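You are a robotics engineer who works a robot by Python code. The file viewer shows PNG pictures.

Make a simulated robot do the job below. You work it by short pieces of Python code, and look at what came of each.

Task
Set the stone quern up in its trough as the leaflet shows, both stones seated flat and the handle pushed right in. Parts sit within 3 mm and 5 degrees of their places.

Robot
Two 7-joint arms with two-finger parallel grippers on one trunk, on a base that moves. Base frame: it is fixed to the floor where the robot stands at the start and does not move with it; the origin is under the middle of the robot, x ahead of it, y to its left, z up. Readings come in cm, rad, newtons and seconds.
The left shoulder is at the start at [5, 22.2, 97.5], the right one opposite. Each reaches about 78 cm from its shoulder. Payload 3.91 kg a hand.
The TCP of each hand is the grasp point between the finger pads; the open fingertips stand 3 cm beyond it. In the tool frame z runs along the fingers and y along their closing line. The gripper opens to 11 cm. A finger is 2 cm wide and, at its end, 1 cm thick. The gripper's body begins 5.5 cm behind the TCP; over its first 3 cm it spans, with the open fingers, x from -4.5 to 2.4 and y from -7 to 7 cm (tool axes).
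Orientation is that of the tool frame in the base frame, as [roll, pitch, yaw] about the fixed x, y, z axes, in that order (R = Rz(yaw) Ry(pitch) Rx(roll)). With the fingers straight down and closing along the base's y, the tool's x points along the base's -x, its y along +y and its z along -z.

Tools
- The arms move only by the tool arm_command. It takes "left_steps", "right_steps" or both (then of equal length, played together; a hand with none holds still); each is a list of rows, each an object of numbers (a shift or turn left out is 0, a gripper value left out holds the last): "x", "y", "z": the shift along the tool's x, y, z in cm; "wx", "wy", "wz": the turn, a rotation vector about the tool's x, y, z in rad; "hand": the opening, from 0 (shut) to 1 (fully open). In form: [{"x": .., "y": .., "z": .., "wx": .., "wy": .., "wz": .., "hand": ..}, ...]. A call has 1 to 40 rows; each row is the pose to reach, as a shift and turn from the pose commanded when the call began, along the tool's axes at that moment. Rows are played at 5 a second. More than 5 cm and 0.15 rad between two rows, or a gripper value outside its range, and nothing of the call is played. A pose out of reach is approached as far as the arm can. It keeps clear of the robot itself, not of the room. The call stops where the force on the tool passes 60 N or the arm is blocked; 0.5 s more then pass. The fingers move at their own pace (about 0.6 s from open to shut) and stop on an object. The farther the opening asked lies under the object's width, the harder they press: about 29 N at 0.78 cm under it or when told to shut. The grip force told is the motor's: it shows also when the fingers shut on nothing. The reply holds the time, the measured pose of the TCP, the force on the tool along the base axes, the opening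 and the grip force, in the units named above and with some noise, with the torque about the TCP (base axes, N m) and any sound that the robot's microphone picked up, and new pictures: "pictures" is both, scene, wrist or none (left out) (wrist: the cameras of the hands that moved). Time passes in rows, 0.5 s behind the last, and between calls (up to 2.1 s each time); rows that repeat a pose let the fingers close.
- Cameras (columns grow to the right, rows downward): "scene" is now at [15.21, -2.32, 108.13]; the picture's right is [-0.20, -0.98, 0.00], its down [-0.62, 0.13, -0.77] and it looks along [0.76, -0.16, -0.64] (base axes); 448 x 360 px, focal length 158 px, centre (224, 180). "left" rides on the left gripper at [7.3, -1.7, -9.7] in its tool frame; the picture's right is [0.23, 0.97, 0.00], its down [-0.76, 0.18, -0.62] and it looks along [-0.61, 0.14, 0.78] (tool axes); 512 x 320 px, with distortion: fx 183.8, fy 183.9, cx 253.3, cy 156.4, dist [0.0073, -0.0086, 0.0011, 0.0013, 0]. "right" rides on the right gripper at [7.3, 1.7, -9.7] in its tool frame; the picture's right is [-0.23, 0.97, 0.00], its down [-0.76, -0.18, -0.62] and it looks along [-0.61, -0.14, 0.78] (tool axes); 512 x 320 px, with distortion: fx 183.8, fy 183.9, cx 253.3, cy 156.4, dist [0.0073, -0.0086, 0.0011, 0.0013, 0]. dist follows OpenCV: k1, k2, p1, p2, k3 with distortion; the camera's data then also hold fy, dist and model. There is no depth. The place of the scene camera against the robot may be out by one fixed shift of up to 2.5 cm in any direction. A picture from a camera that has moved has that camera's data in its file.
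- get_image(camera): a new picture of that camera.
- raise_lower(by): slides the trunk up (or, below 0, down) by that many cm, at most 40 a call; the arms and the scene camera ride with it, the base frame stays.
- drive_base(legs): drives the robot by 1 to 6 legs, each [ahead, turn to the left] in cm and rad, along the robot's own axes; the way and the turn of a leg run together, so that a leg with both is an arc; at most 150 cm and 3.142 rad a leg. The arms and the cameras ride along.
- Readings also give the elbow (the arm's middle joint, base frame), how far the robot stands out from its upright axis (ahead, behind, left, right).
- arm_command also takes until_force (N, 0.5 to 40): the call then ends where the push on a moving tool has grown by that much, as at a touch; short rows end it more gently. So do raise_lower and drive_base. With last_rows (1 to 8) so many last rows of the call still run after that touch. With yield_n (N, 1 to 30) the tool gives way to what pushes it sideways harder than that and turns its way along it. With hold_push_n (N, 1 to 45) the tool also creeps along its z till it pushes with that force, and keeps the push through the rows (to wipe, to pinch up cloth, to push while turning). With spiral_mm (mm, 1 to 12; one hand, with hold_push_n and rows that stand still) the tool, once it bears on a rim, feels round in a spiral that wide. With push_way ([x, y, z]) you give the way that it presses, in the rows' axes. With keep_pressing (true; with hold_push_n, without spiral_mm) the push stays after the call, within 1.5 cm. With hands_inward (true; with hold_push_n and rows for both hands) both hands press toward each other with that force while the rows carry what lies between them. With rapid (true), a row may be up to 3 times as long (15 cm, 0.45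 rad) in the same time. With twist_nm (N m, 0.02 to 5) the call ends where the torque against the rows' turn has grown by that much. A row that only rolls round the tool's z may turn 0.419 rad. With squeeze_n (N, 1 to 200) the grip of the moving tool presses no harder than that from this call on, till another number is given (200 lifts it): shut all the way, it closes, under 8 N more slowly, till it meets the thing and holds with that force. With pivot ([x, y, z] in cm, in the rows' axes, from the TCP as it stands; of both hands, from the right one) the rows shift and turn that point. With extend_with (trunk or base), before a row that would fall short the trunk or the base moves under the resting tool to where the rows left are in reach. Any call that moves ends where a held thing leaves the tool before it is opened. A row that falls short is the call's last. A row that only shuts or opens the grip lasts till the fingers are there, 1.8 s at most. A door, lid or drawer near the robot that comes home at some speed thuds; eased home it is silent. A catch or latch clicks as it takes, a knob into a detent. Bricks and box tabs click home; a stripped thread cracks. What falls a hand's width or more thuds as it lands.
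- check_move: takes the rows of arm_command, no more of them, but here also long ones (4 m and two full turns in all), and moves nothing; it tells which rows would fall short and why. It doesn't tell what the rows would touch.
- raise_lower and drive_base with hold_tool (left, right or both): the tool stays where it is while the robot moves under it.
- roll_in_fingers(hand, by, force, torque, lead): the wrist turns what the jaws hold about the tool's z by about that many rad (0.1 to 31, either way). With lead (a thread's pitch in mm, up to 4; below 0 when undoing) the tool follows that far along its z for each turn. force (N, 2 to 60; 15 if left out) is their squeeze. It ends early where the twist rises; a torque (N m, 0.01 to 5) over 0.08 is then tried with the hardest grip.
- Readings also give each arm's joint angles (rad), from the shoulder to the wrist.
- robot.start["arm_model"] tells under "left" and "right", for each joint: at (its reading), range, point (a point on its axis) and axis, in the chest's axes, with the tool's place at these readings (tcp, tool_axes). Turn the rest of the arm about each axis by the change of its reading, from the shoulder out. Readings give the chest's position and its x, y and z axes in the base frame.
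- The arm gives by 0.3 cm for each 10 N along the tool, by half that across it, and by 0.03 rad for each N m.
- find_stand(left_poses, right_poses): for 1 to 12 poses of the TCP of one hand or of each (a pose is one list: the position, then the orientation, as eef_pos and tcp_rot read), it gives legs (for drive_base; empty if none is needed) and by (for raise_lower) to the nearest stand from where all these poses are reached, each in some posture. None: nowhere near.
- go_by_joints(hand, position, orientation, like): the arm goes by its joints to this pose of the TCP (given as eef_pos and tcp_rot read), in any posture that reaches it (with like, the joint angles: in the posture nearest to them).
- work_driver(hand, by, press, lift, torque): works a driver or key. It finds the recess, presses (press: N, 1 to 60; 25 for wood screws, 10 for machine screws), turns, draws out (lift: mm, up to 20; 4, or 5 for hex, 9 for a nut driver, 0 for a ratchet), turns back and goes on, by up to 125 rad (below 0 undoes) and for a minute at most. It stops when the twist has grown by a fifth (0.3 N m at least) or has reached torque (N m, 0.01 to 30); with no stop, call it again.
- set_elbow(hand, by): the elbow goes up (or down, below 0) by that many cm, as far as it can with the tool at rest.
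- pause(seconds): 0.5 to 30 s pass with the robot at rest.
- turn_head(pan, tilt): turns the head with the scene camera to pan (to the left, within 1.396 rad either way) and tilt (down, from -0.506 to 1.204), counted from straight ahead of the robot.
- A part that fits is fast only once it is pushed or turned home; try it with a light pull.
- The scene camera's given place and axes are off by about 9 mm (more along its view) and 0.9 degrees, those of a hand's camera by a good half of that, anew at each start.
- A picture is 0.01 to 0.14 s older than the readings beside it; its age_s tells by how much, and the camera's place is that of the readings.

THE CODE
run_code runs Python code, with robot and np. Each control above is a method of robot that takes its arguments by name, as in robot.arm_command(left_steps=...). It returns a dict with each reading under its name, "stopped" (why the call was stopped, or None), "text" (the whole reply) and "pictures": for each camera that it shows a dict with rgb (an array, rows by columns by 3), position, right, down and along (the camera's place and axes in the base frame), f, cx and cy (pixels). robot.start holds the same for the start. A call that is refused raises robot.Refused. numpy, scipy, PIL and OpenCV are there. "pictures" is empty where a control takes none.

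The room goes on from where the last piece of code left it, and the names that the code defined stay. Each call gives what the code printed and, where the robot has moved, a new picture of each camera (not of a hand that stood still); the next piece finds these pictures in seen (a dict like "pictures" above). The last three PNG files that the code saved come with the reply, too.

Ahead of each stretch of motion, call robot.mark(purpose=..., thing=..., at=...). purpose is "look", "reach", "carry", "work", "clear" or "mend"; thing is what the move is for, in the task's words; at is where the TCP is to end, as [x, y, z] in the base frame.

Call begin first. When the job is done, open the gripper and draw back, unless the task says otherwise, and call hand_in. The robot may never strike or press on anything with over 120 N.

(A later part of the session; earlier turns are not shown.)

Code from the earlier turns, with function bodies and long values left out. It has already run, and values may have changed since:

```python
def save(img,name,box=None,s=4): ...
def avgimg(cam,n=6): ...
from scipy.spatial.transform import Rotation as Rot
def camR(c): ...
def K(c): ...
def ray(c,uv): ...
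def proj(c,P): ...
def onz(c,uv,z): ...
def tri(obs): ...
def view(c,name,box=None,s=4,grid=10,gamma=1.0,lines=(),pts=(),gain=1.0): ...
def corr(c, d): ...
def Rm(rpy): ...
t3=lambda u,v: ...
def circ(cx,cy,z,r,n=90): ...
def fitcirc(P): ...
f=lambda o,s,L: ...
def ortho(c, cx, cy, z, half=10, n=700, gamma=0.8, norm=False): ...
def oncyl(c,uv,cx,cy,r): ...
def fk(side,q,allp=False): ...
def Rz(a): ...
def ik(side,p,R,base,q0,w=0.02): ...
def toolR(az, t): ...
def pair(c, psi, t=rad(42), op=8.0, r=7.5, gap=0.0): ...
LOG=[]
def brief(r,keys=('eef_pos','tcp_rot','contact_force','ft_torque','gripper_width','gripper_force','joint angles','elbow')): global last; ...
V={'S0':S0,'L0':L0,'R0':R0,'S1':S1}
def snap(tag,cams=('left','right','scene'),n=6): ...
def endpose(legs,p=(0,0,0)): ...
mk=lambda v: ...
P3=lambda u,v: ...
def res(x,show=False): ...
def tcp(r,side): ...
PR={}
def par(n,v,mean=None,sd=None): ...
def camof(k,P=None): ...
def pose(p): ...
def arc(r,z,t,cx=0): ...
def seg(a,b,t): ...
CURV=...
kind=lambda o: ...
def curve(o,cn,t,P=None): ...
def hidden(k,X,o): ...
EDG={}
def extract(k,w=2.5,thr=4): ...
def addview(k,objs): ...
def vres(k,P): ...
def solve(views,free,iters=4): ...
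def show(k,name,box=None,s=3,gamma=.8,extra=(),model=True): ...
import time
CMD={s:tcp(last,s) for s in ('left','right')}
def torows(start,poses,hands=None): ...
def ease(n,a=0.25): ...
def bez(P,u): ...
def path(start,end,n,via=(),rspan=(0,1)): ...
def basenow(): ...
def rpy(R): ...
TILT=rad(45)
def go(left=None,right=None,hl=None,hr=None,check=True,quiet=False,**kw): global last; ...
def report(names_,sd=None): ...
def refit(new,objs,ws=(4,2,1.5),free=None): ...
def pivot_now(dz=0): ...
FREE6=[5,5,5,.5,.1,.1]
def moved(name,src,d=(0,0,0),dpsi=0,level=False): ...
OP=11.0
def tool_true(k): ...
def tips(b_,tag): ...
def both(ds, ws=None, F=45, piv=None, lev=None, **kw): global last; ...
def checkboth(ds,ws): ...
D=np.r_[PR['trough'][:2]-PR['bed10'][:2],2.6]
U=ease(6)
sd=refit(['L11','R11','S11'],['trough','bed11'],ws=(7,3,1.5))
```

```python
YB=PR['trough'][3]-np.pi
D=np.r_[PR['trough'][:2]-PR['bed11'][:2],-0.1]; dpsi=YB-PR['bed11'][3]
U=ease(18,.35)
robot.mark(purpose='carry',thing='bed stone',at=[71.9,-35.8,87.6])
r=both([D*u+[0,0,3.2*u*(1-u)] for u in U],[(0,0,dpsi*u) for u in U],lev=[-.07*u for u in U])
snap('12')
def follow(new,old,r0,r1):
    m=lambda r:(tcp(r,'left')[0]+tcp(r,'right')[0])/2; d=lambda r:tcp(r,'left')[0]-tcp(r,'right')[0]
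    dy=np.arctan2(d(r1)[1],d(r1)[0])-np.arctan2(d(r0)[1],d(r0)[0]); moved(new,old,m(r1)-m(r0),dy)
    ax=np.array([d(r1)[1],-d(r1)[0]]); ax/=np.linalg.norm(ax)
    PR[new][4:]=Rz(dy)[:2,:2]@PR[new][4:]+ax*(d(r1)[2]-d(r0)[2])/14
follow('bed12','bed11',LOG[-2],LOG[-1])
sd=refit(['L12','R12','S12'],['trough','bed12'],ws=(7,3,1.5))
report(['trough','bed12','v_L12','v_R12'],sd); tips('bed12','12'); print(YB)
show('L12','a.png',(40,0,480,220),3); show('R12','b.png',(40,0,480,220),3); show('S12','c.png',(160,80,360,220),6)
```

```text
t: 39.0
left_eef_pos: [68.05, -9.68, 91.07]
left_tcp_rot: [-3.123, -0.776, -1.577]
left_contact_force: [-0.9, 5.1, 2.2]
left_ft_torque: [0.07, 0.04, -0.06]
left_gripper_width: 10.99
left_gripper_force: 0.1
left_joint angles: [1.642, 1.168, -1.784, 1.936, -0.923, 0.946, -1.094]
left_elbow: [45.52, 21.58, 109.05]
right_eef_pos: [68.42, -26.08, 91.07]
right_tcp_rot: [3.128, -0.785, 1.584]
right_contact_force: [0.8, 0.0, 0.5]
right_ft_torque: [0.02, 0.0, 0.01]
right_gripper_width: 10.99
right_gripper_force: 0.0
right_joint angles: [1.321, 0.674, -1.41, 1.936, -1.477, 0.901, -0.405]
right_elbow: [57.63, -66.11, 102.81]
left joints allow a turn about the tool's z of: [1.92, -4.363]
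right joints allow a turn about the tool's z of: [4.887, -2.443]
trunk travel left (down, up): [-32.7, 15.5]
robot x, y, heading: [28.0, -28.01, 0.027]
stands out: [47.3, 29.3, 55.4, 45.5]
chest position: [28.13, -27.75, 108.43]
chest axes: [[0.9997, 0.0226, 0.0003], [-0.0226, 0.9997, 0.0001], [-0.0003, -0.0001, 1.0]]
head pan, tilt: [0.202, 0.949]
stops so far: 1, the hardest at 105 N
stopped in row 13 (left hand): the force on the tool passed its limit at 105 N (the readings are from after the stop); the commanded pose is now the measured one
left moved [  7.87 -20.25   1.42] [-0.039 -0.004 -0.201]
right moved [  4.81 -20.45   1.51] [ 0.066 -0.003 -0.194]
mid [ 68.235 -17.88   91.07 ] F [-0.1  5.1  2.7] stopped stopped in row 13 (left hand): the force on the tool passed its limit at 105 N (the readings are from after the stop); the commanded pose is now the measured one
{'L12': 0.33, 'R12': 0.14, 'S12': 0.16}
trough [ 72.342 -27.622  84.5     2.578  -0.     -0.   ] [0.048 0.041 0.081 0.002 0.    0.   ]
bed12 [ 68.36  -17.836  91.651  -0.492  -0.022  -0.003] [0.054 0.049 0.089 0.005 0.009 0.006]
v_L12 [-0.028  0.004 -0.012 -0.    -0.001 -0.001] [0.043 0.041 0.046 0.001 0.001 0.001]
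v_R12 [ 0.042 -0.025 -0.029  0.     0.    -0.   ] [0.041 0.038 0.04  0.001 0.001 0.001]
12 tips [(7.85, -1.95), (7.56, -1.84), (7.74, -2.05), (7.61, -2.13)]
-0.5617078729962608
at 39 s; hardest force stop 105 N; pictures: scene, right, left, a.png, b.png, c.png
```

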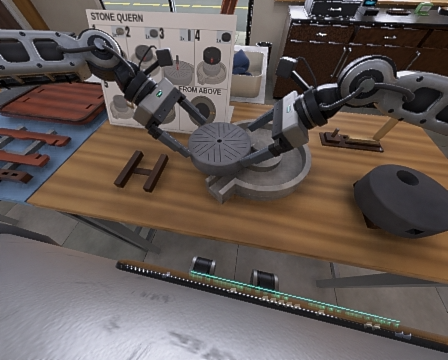

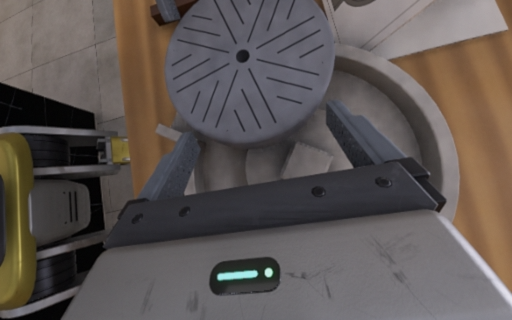

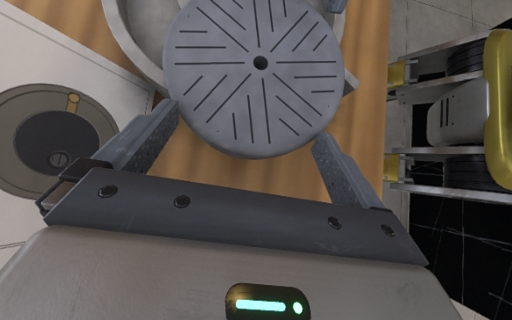

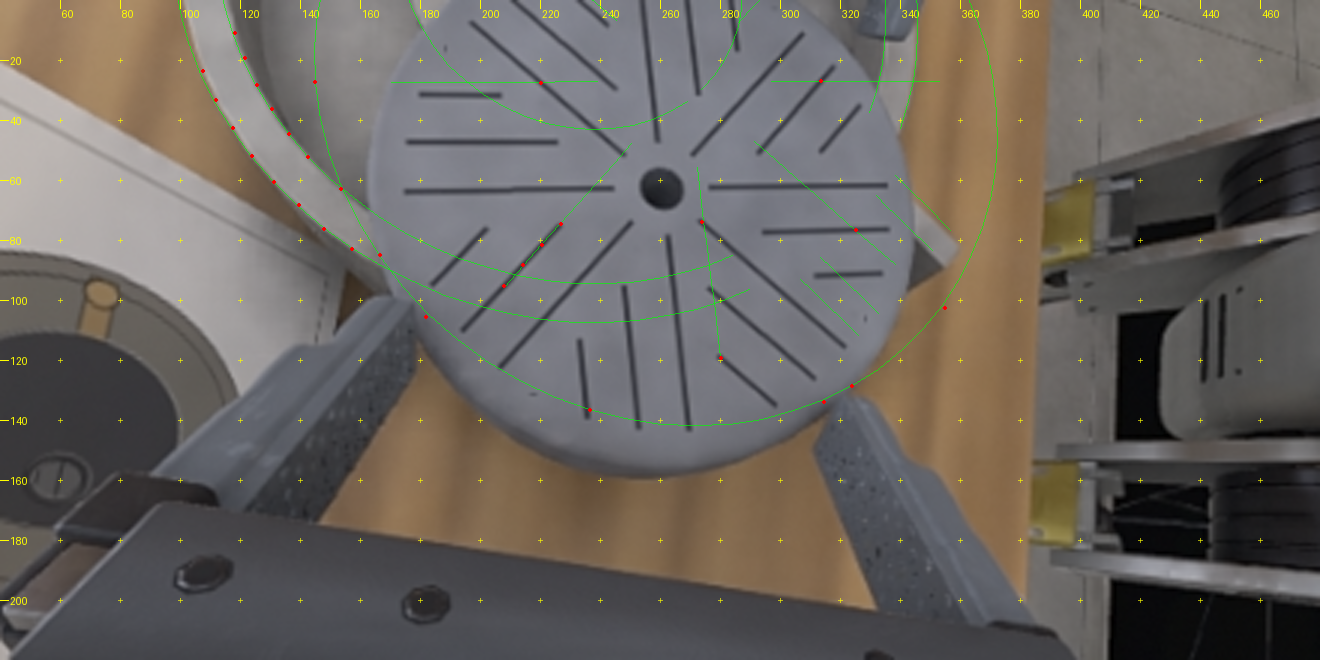

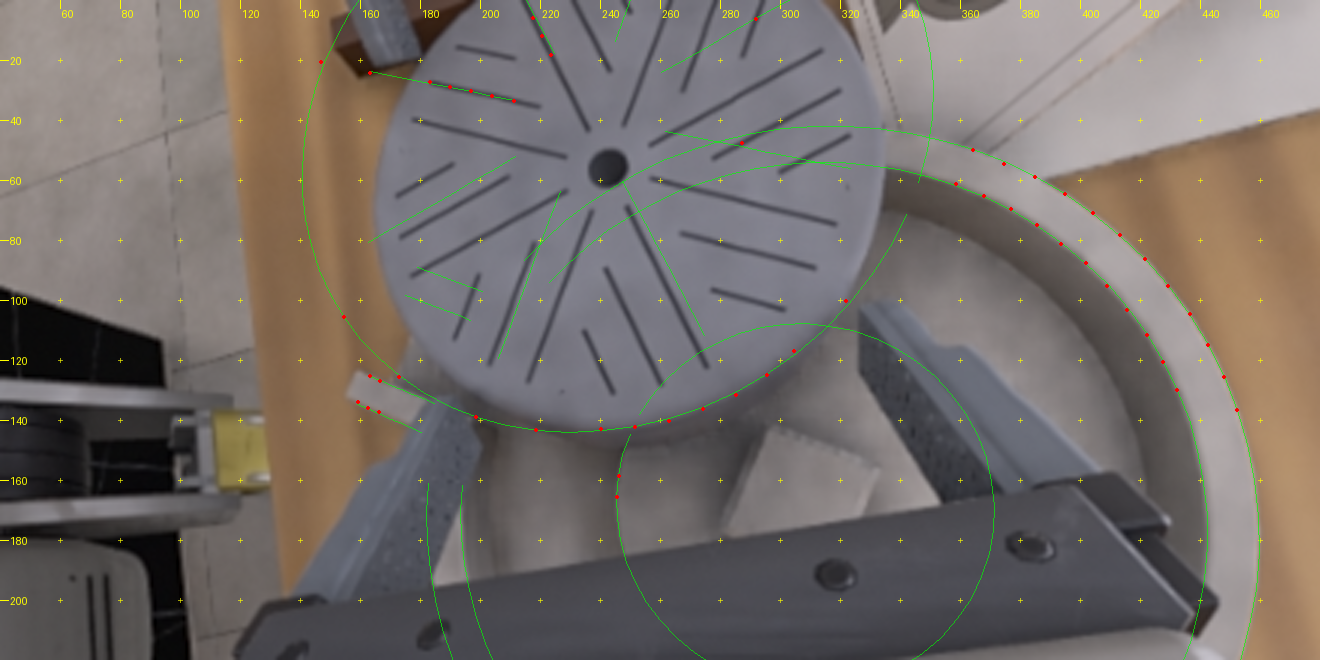

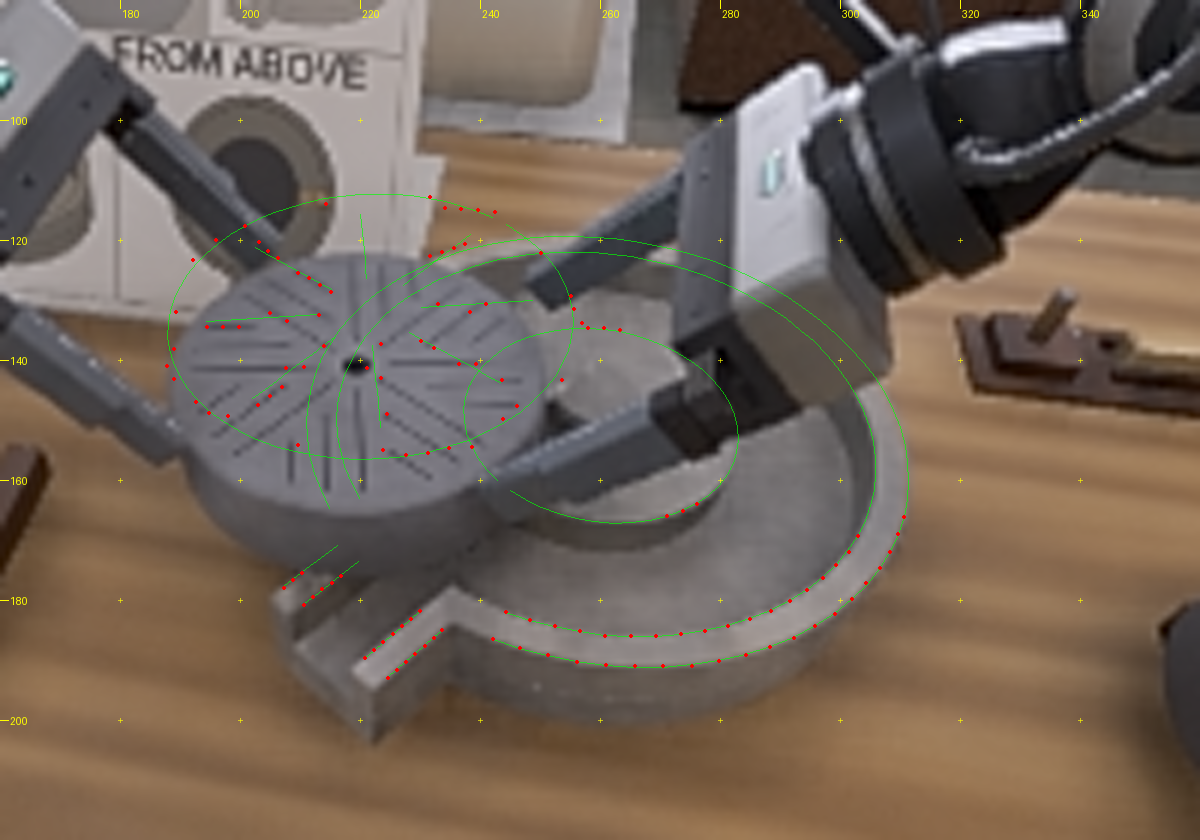

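```python
P_,e_=tri([(camof('L12'),(40+661/3,188/3)),(camof('R12'),(40+608/3,168/3)),(camof('S12'),(160+357/6,80+366/6))]); print(P_,e_)
par('bed12',[*P_,-0.48,0,0],sd=FREE6); moved('trough2','trough',level=True)
for k in ('L12','R12','S12'): addview(k,['trough2','bed12']+(['run0'] if k[0]=='S' else []))
sd=refit(['L12','R12','S12'],None,ws=(5,3,1.5))
report(['trough','trough2','trough_s','bed12','v_L12','v_R12','cam_left','cam_right'],sd); tips('bed12','12')
print({k:v for k,v in last.items() if k not in('pictures','text') and not k.startswith(('left','right'))})
show('L12','a.png',(40,0,480,220),3); show('R12','b.png',(40,0,480,220),3); show('S12','c.png',(80,0,360,220),5,model=False)
```

```text
[ 68.32 -17.2   88.74] [array([-0.4, -0.9]), array([-0.1,  0. ]), array([-0.2,  0.2])]
{'L12': 0.11, 'R12': 0.14, 'S12': 0.13}
trough [ 72.353 -27.599  84.484   2.579   0.     -0.   ] [0.05  0.042 0.083 0.002 0.    0.   ]
trough2 [ 72.312 -27.631  84.422   2.577  -0.     -0.   ] [0.061 0.054 0.092 0.003 0.    0.   ]
trough_s [13.421 12.05   6.225 -0.248  2.945  1.741 17.3  ] [0.019 0.018 0.013 0.019 0.013 0.012 5.   ]
bed12 [ 68.272 -17.231  88.707  -0.51    0.002  -0.001] [0.054 0.051 0.088 0.002 0.005 0.003]
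v_L12 [-0.058 -0.024 -0.067  0.    -0.    -0.   ] [0.043 0.041 0.045 0.001 0.001 0.001]
v_R12 [ 0.014  0.007  0.001 -0.     0.    -0.   ] [0.043 0.041 0.044 0.001 0.001 0.001]
cam_left [ 0.062  0.059  0.317 -0.003  0.001  0.   ] [0.057 0.058 0.089 0.002 0.001 0.001]
cam_right [-0.245  0.266 -0.774 -0.003 -0.004  0.002] [0.059 0.053 0.087 0.002 0.001 0.001]
12 tips [(7.3, 0.91), (7.2, 1.04), (8.26, 1.0), (8.06, 0.91)]
{'stopped': 'stopped in row 13 (left hand): the force on the tool passed its limit at 105 N (the readings are from after the stop); the commanded pose is now the measured one', 't': 39.0, 'trunk travel left (down, up)': [-32.7, 15.5], 'robot x, y, heading': [28.0, -28.01, 0.027], 'stands out': [47.3, 29.3, 55.4, 45.5], 'chest position': [28.13, -27.75, 108.43], 'chest axes': [[0.9997, 0.0226, 0.0003], [-0.0226, 0.9997, 0.0001], [-0.0003, -0.0001, 1.0]], 'head pan, tilt': [0.202, 0.949], 'stops so far': '1, the hardest at 105 N', 'stopped in row 13 (left hand)': 'the force on the tool passed its limit at 105 N (the readings are from after the stop); the commanded pose is now the measured one'}
at 39 s; pictures: a.png, b.png, c.png
```

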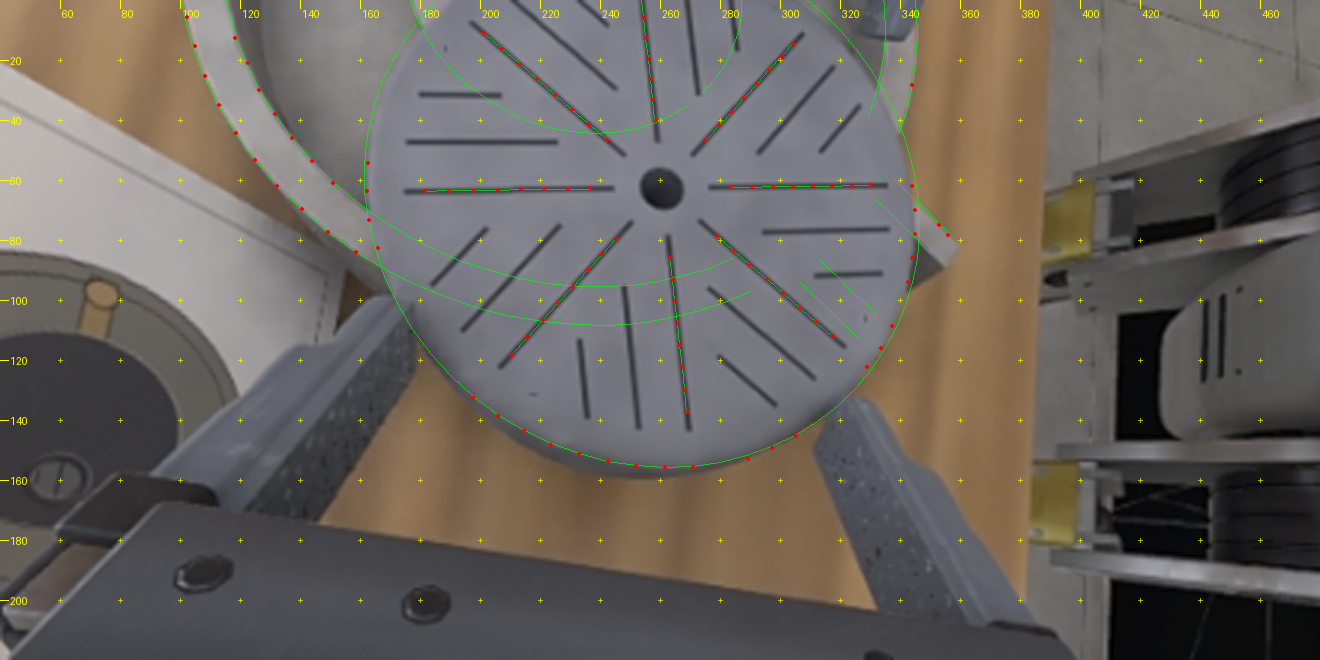

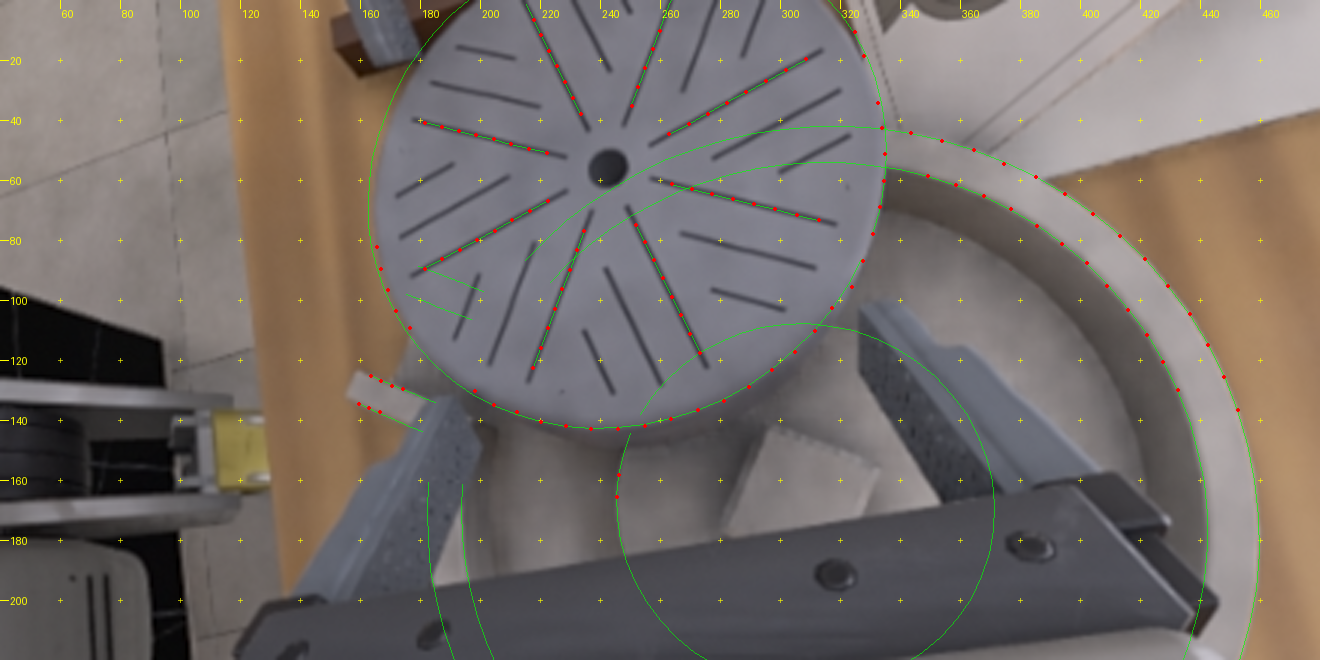

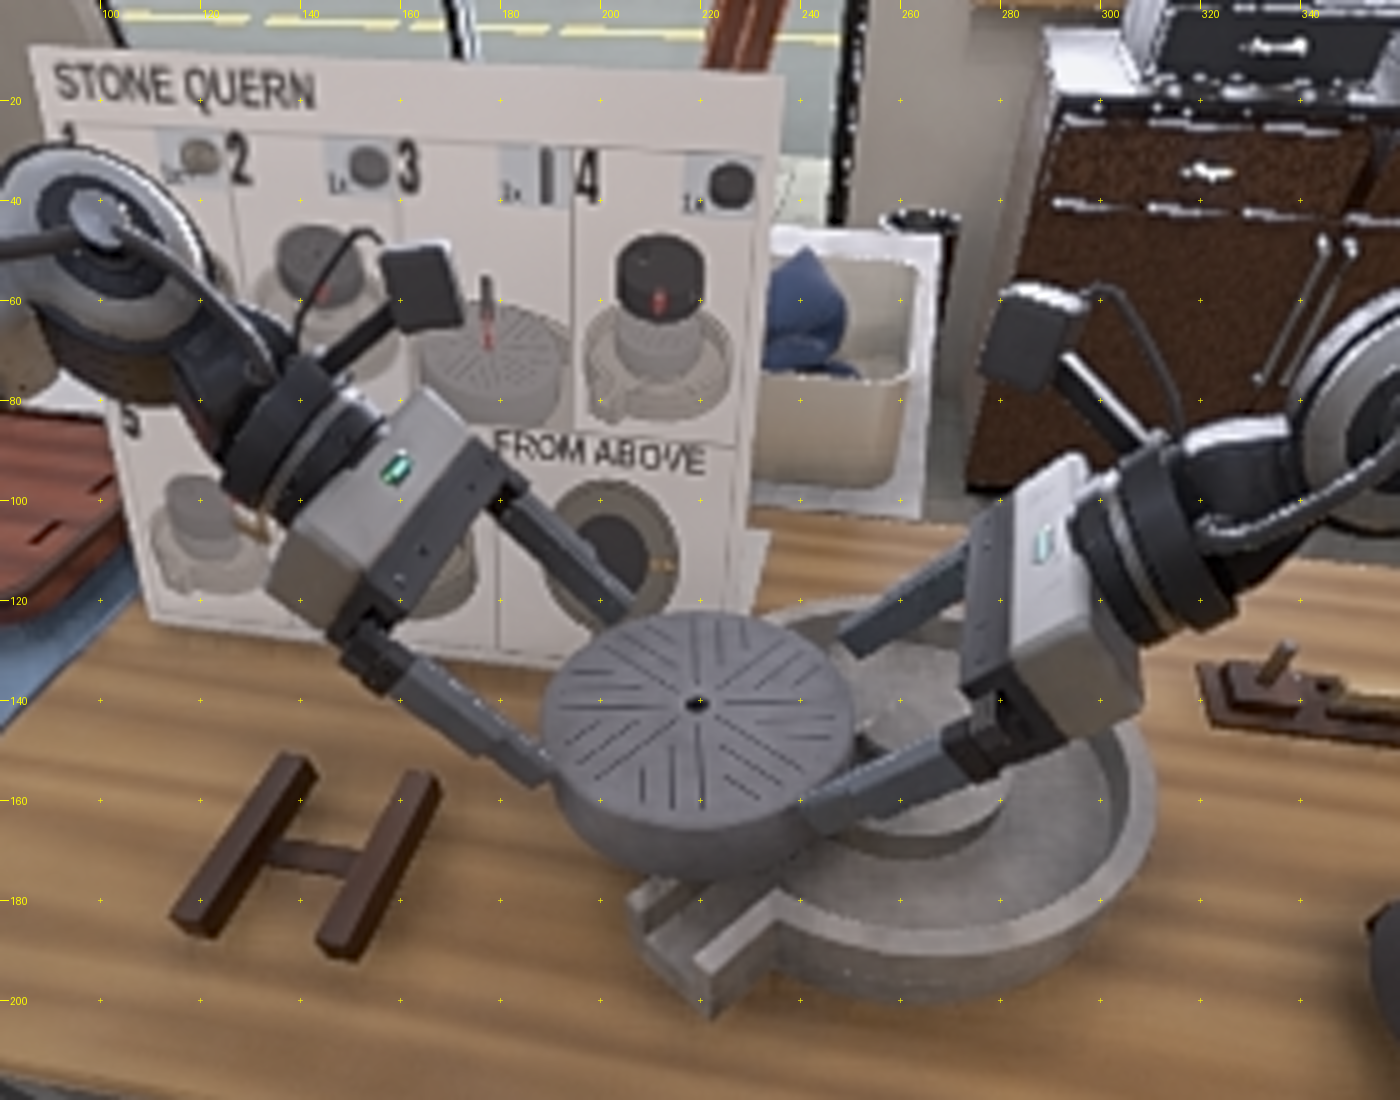

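```python
for k in ('L12','R12','S12'): V[k]['objs'][0]='trough'; extract(k,1.5)
del PR['trough2']
CMD={s:tcp(last,s) for s in ('left','right')}
def toe(g,a):
    return {s:(g[s][0],Rz(a*(-1 if s=='left' else 1))@g[s][1]) for s in g}
RS=7.85
CB=np.array([PR['bed12'][0]-.1,PR['bed12'][1],86.15])
g=toe(pair(CB,0,TILT,OP,RS,gap=0.35),.008); up=toe(pair(CB+[0,0,3.0],0,TILT,OP,RS,gap=0.9),.008)
pp={s:path(CMD[s],g[s],8,via=[up[s][0]+[0,0,.5],up[s][0]]) for s in g}
robot.mark(purpose='mend',thing='bed stone',at=[float(v) for v in g['right'][0]])
r=go(left=pp['left'],right=pp['right'])
snap('13'); sd=refit(['L13','R13'],['trough','bed12'],ws=(4,1.5)); tips('bed12','13')
if not r['stopped'] and max(np.linalg.norm(r[s+'_contact_force']) for s in g)<6:
    r=both([(0,0,z) for z in (0,0,0,0,.15,.35,.55,.75,.75,.75,.75)],F=14)
    snap('14'); moved('bed14','bed12')
    sd=refit(['L14','R14','S14'],['trough','bed14'],ws=(6,3,1.5)); report(['bed12','bed14'],sd); tips('bed14','14')
```

```text
t: 41.0
left_eef_pos: [68.03, -8.33, 87.63]
left_tcp_rot: [-3.134, -0.787, -1.586]
left_contact_force: [-0.3, -0.4, 0.5]
left_ft_torque: [0.03, -0.02, 0.0]
left_gripper_width: 10.99
left_gripper_force: 0.1
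left_joint angles: [1.545, 1.171, -1.789, 1.88, -0.906, 0.927, -1.223]
left_elbow: [45.33, 21.55, 107.63]
right_eef_pos: [68.07, -26.12, 87.64]
right_tcp_rot: [3.141, -0.784, 1.585]
right_contact_force: [0.2, 0.1, 0.4]
right_ft_torque: [-0.02, 0.0, -0.01]
right_gripper_width: 10.99
right_gripper_force: 0.2
right_joint angles: [1.255, 0.67, -1.443, 1.918, -1.518, 0.857, -0.445]
right_elbow: [57.22, -65.92, 101.2]
left joints allow a turn about the tool's z of: [1.745, -4.538]
right joints allow a turn about the tool's z of: [3.491, -2.443]
trunk travel left (down, up): [-32.7, 15.5]
robot x, y, heading: [27.99, -28.0, 0.027]
stands out: [47.5, 29.3, 55.4, 45.3]
chest position: [28.15, -27.74, 108.44]
chest axes: [[0.9997, 0.0228, 0.0], [-0.0228, 0.9997, 0.0], [0.0, 0.0, 1.0]]
head pan, tilt: [0.202, 0.949]
stops so far: 1, the hardest at 105 N
left off aim [-0.142  0.122  0.066] [-0.002 -0.005 -0.002]
right off aim [-0.102 -0.109  0.076] [-0.001 -0.     0.006]
{'L13': 0.14, 'R13': 0.16}
13 tips [(8.35, -2.5), (7.99, -2.46), (7.89, -2.6), (8.42, -2.58)]
t: 43.3
left_eef_pos: [68.19, -8.78, 88.22]
left_tcp_rot: [-3.139, -0.768, -1.576]
left_contact_force: [-1.2, 13.9, -5.1]
left_mean force: [-1.71, 13.81, -5.35]
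left_ft_torque: [0.32, -0.24, -0.05]
left_gripper_width: 10.99
left_gripper_force: 0.2
left_joint angles: [1.562, 1.162, -1.787, 1.895, -0.935, 0.929, -1.168]
left_elbow: [45.7, 21.53, 108.15]
right_eef_pos: [68.2, -25.49, 88.06]
right_tcp_rot: [-3.128, -0.765, 1.569]
right_contact_force: [1.4, -12.4, -4.3]
right_mean force: [1.23, -13.13, -4.54]
right_ft_torque: [-0.34, 0.17, -0.04]
right_gripper_width: 10.99
right_gripper_force: 0.1
right_joint angles: [1.274, 0.646, -1.442, 1.908, -1.524, 0.881, -0.407]
right_elbow: [58.05, -65.84, 101.54]
left joints allow a turn about the tool's z of: [1.92, -4.538]
right joints allow a turn about the tool's z of: [5.061, -2.443]
trunk travel left (down, up): [-32.7, 15.5]
robot x, y, heading: [27.99, -28.0, 0.027]
stands out: [47.6, 29.3, 55.3, 44.6]
chest position: [28.18, -27.66, 108.53]
chest axes: [[0.9997, 0.0229, -0.0006], [-0.0229, 0.9997, -0.0002], [0.0006, 0.0002, 1.0]]
head pan, tilt: [0.202, 0.949]
stops so far: 1, the hardest at 105 N
left moved [ 0.16 -0.45  0.59] [0.019 0.003 0.006]
right moved [0.13 0.63 0.42] [-0.019  0.01  -0.006]
mid [ 68.195 -17.135  88.14 ] F [ 0.2  1.5 -9.4] stopped None
{'L14': 0.12, 'R14': 0.15, 'S14': 0.13}
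bed12 [ 68.287 -17.215  88.753  -0.511   0.001  -0.002] [0.044 0.042 0.08  0.002 0.003 0.002]
bed14 [ 68.287 -17.102  88.741  -0.519  -0.     -0.001] [0.047 0.044 0.082 0.002 0.004 0.003]
14 tips [(7.87, -1.95), (7.69, -1.95), (7.7, -2.16), (7.91, -2.04)]
at 43 s; pictures: scene, right, left
```

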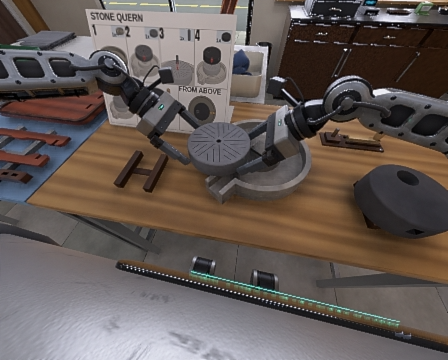

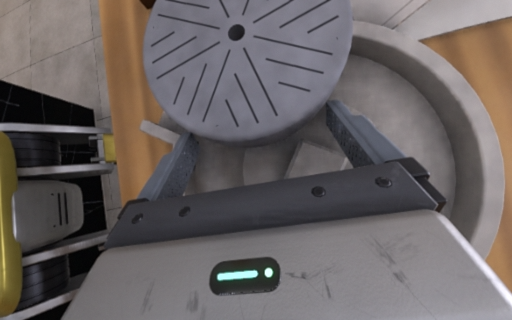

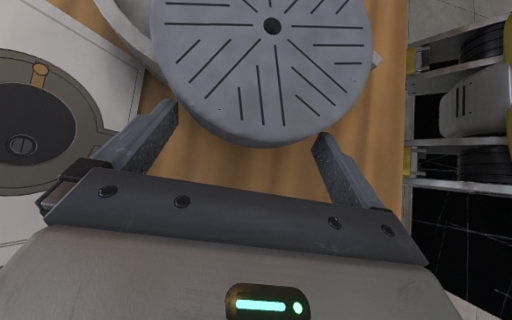

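```python
r=both([(0,0,z) for z in (-.1,-.35,-.65,-.9)],F=3)
robot.mark(purpose='carry',thing='bed stone',at=[71.9,-35.9,88.6])
r=both([(0,0,z) for z in (0,0,0,0,0,.15,.45,.8,1.15,1.5,1.75,1.85)],F=42)
snap('15'); moved('bed15','bed14',(0.2,0,1.2))
sd=refit(['L15','R15','S15'],['trough','bed15'],ws=(7,3,1.5)); report(['bed14','bed15'],sd); tips('bed15','15')
show('L15','a.png',(100,0,420,200),3); show('R15','b.png',(100,0,420,200),3)
```

```text
t: 44.6
left_eef_pos: [68.25, -8.65, 87.31]
left_tcp_rot: [3.14, -0.787, -1.569]
left_contact_force: [0.8, 2.3, 0.3]
left_ft_torque: [0.06, -0.01, 0.16]
left_gripper_width: 10.99
left_gripper_force: 0.1
left_joint angles: [1.534, 1.161, -1.782, 1.881, -0.916, 0.916, -1.201]
left_elbow: [45.53, 21.21, 107.29]
right_eef_pos: [68.29, -25.61, 87.53]
right_tcp_rot: [3.134, -0.785, 1.584]
right_contact_force: [2.6, -2.7, 0.7]
right_ft_torque: [0.03, -0.14, -0.17]
right_gripper_width: 10.99
right_gripper_force: 0.0
right_joint angles: [1.251, 0.654, -1.443, 1.913, -1.539, 0.85, -0.428]
right_elbow: [57.92, -65.89, 101.05]
left joints allow a turn about the tool's z of: [1.92, -4.538]
right joints allow a turn about the tool's z of: [3.491, -2.443]
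trunk travel left (down, up): [-32.7, 15.5]
robot x, y, heading: [27.99, -28.0, 0.027]
stands out: [47.6, 29.3, 55.3, 44.9]
chest position: [28.15, -27.67, 108.53]
chest axes: [[0.9997, 0.0228, -0.0002], [-0.0228, 0.9997, -0.0001], [0.0002, 0.0001, 1.0]]
head pan, tilt: [0.202, 0.949]
stops so far: 1, the hardest at 105 N
left moved [ 0.06  0.13 -0.91] [-0.019  0.003  0.004]
right moved [ 0.09 -0.12 -0.53] [ 0.02  -0.015  0.   ]
mid [ 68.27 -17.13  87.42] F [ 3.4 -0.4  1. ] stopped None
t: 47.4
left_eef_pos: [68.33, -9.0, 88.8]
left_tcp_rot: [3.127, -0.745, -1.56]
left_contact_force: [-0.1, 41.4, -7.2]
left_ft_torque: [0.82, 0.12, -0.24]
left_gripper_width: 11.0
left_gripper_force: 0.0
left_joint angles: [1.583, 1.152, -1.772, 1.899, -0.958, 0.962, -1.11]
left_elbow: [45.84, 21.19, 108.35]
right_eef_pos: [68.45, -25.46, 88.38]
right_tcp_rot: [-3.132, -0.722, 1.576]
right_contact_force: [1.2, -41.1, -11.1]
right_ft_torque: [-0.94, -0.09, 0.19]
right_gripper_width: 11.0
right_gripper_force: 0.7
right_joint angles: [1.3, 0.625, -1.44, 1.901, -1.534, 0.93, -0.379]
right_elbow: [58.62, -64.91, 101.97]
left joints allow a turn about the tool's z of: [1.92, -4.538]
right joints allow a turn about the tool's z of: [3.316, -2.618]
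trunk travel left (down, up): [-32.7, 15.5]
robot x, y, heading: [27.99, -28.0, 0.027]
stands out: [47.8, 29.3, 55.2, 44.1]
chest position: [28.22, -27.66, 108.52]
chest axes: [[0.9997, 0.0228, -0.0012], [-0.0228, 0.9997, -0.0002], [0.0012, 0.0003, 1.0]]
head pan, tilt: [0.202, 0.949]
stops so far: 1, the hardest at 105 N
left moved [ 0.08 -0.35  1.49] [ 0.042  0.01  -0.   ]
right moved [0.16 0.15 0.85] [-0.063  0.012  0.004]
mid [ 68.39 -17.23  88.59] F [  1.1   0.3 -18.3] stopped None
{'L15': 0.26, 'R15': 0.16, 'S15': 0.13}
bed14 [ 68.291 -17.101  88.748  -0.519  -0.     -0.001] [0.046 0.043 0.081 0.002 0.004 0.003]
bed15 [ 68.478 -17.255  89.839  -0.522   0.043  -0.004] [0.047 0.044 0.082 0.003 0.005 0.003]
15 tips [(7.8, -2.71), (7.61, -2.87), (7.78, -2.84), (7.97, -2.71)]
at 47 s; pictures: scene, right, left, a.png, b.png
```

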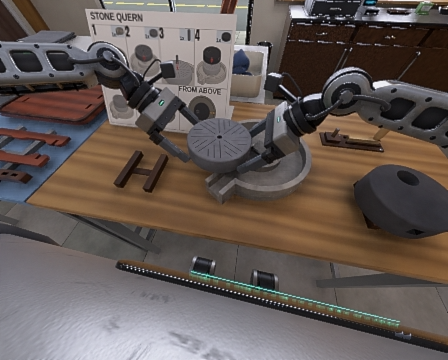

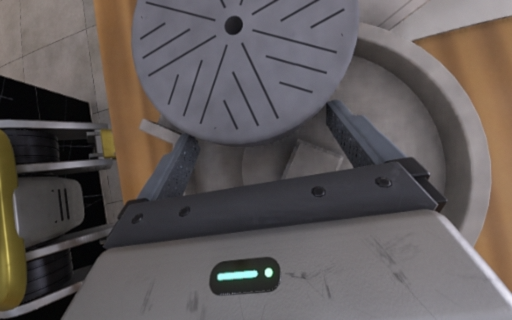

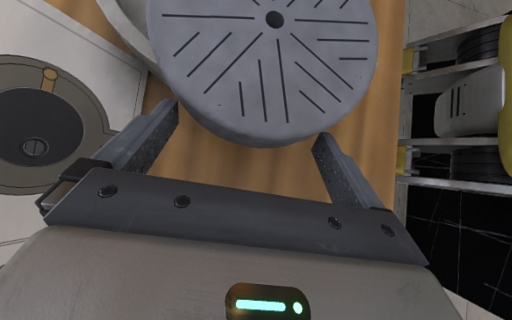

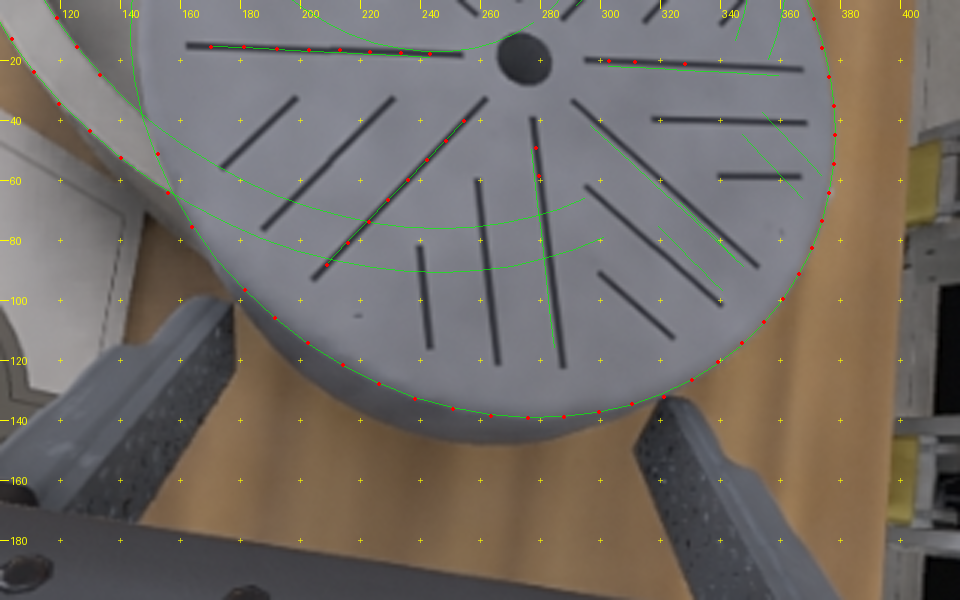

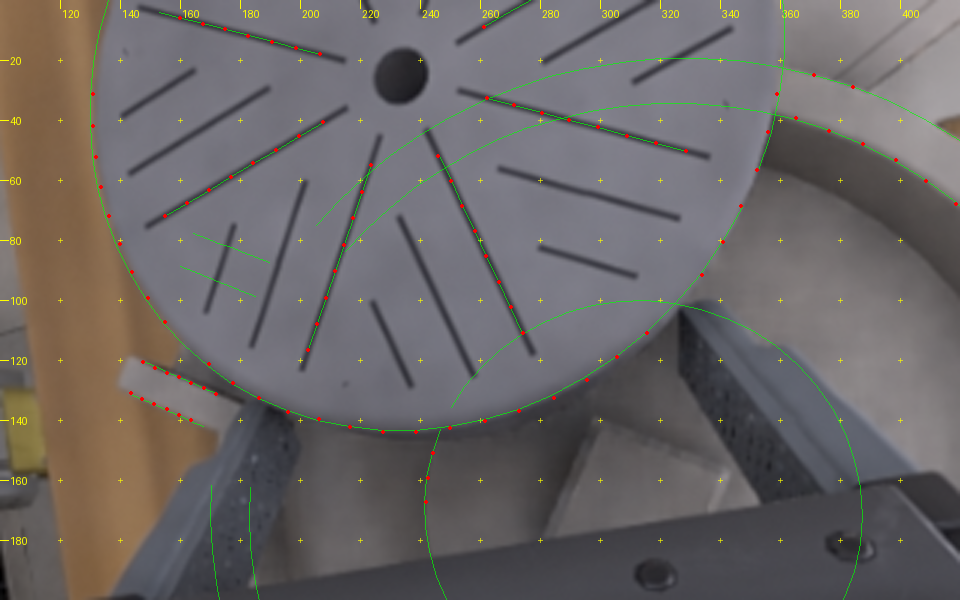

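```python
c=camof('L12'); p0,R0_=pose(PR['bed12'])
print((onz(c,f((40,0),3,[(669,236),(689,430),(625,287),(638,428),(579,338),(588,418),(661,168),(661,209)]),p0[2])-p0)@R0_)
```

```text
[[-1.001  0.946 -0.   ]
 [-4.789  4.787 -0.002]
 [-1.019  2.892 -0.003]
 [-3.705  5.639 -0.005]
 [-0.997  4.797 -0.006]
 [-2.535  6.289 -0.007]
 [ 0.396 -0.43   0.   ]
 [-0.351  0.497 -0.   ]]
at 47 s; pictures: none, as the robot has not moved
```

```python
par('bed_s',[7.76,.6,1.34,-.1,0],sd=[1,1,1,.3,.05])
CURV['bed']['top']=(lambda s,t:arc(s[0],s[3],t),np.linspace(0,2*np.pi,48,endpoint=False),'e')
CURV['bed']['hole']=(lambda s,t:arc(s[1],s[4],t),np.linspace(0,2*np.pi,16,endpoint=False),'e')
for i in range(8):
    CURV['bed']['h%d'%i]=((lambda s,t,i=i:seg((3.2,-s[2],0),(6.2,-s[2],0),t)@Rz(i*np.pi/4).T),np.linspace(0,1,4),'l')
    CURV['bed']['k%d'%i]=((lambda s,t,i=i:seg((4.5,-2*s[2],0),(5.9,-2*s[2],0),t)@Rz(i*np.pi/4).T),np.linspace(0,1,3),'l')
_extract=extract
def extract(k,w=2.5,thr=4):
    _extract(k,w,thr); c=camof(k); out=[]
    for e in EDG[k]:
        o,cn=e[:2]; near=np.linalg.norm(PR[o][:3]-c['position'])<25
        if kind(o)=='bed' and ((near and cn=='top') or (not near and cn[0] in 'hk')): continue
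        if cn in V[k].get('skip',()): continue
        out.append(e)
    EDG[k]=out
USE=[k for k in V if 'objs' in V[k]]
t0=time.time()
for w in (4,1.5):
    for k in USE: extract(k,w if k[0]!='S' and int(k[1:])>2 else 1.5)
    sd=solve(USE,list(PR),3)
print(time.time()-t0,{k:round(float(np.median(abs(vres(k,PR)))*.5),2) for k in USE})
report(['cam_left','cam_right','pp_left','pp_right','cam_scene','trough','trough_s','bed_s','bed0','run0','run_s','table','bed12','bed14','bed15','v_L15','v_R15'],sd)
for b_,t in (('bed6','6'),('bed7','8'),('bed9','9'),('bed10','10'),('bed11','11'),('bed12','13'),('bed14','14'),('bed15','15')): tips(b_,t)
show('L15','a.png',(60,0,420,200),4); show('R15','b.png',(100,0,500,220),4)
```

```text
18.545260667800903 {'S0': 0.13, 'L0': 0.12, 'R0': 0.28, 'S1': 0.12, 'L1': 0.12, 'R1': 0.1, 'L2': 0.12, 'R2': 0.13, 'S2': 0.12, 'L3': 0.04, 'L4': 0.02, 'R4': 0.11, 'S4': 0.12, 'L5': 0.12, 'R5': 0.11, 'S5': 0.12, 'L6': 0.12, 'R6': 0.12, 'S6': 0.12, 'L7': 0.01, 'R7': 0.12, 'S7': 0.12, 'L8': 0.12, 'R8': 0.12, 'S8': 0.12, 'L9': 0.1, 'R9': 0.12, 'S9': 0.11, 'L10': 0.12, 'R10': 0.11, 'S10': 0.12, 'L11': 0.11, 'R11': 0.11, 'S11': 0.12, 'L12': 0.02, 'R12': 0.1, 'S12': 0.12, 'L13': 0.12, 'R13': 0.12, 'L14': 0.12, 'R14': 0.12, 'S14': 0.11, 'L15': 0.1, 'R15': 0.12, 'S15': 0.12}
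cam_left [ 0.074  0.135  0.211 -0.002 -0.     0.   ] [0.056 0.056 0.086 0.002 0.001 0.001]
cam_right [-0.256  0.332 -0.823 -0.    -0.006  0.003] [0.056 0.054 0.083 0.001 0.001 0.001]
pp_left [-0.023 -0.161 -0.001] [0.282 0.353 0.001]
pp_right [-0.143  0.116  0.001] [0.315 0.341 0.001]
cam_scene [-0.855  2.16  -0.393 -0.017 -0.002  0.002] [0.08  0.065 0.1   0.002 0.001 0.001]
trough [ 72.291 -27.638  84.474   2.577  -0.     -0.   ] [0.043 0.037 0.077 0.001 0.    0.   ]
trough_s [13.426 12.053  6.22  -0.254  2.94   1.749 17.3  ] [0.018 0.017 0.013 0.018 0.012 0.011 5.   ]
bed_s [ 7.729  0.615  1.337 -0.151 -0.028] [0.014 0.003 0.003 0.015 0.005]
bed0 [60.851  2.92  85.946 -0.301  0.    -0.   ] [0.044 0.048 0.081 0.002 0.    0.   ]
run0 [ 63.68  -59.066  87.039   2.978  -0.      0.   ] [0.063 0.061 0.09  0.007 0.    0.   ]
run_s [7.728 4.144 2.017] [0.018 0.031 0.016]
table [ 48.704 -28.6    79.754   0.046   0.     -0.   ] [3.506 0.001 0.139 0.003 0.    0.   ]
bed12 [ 68.26  -17.224  88.764  -0.511  -0.     -0.001] [0.044 0.043 0.08  0.002 0.003 0.002]
bed14 [ 68.251 -17.107  88.745  -0.519  -0.001  -0.002] [0.047 0.046 0.082 0.002 0.003 0.002]
bed15 [ 68.412 -17.303  89.92   -0.516   0.048   0.007] [0.047 0.046 0.083 0.002 0.003 0.002]
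v_L15 [-0.039 -0.013  0.017 -0.    -0.    -0.   ] [0.034 0.037 0.046 0.001 0.001 0.001]
v_R15 [-0.01   0.017 -0.04  -0.    -0.     0.   ] [0.034 0.034 0.033 0.001 0.001 0.001]
6 tips [(7.91, -2.32), (7.76, -2.31), (7.73, -2.19), (7.8, -2.19)]
8 tips [(7.8, -2.24), (8.11, -2.3), (7.96, -2.16), (8.1, -2.15)]
9 tips [(7.81, -2.28), (7.7, -2.33), (7.72, -2.32), (7.81, -2.31)]
10 tips [(7.98, -2.17), (7.67, -2.01), (7.75, -2.46), (7.86, -2.43)]
11 tips [(7.85, -2.23), (7.76, -2.07), (7.7, -2.38), (7.84, -2.38)]
13 tips [(8.34, -2.53), (8.02, -2.47), (7.88, -2.64), (8.38, -2.63)]
14 tips [(7.86, -1.95), (7.71, -1.95), (7.72, -2.17), (7.88, -2.05)]
15 tips [(7.73, -2.91), (7.68, -2.95), (7.8, -2.83), (7.88, -2.82)]
at 47 s; pictures: a.png, b.png
```

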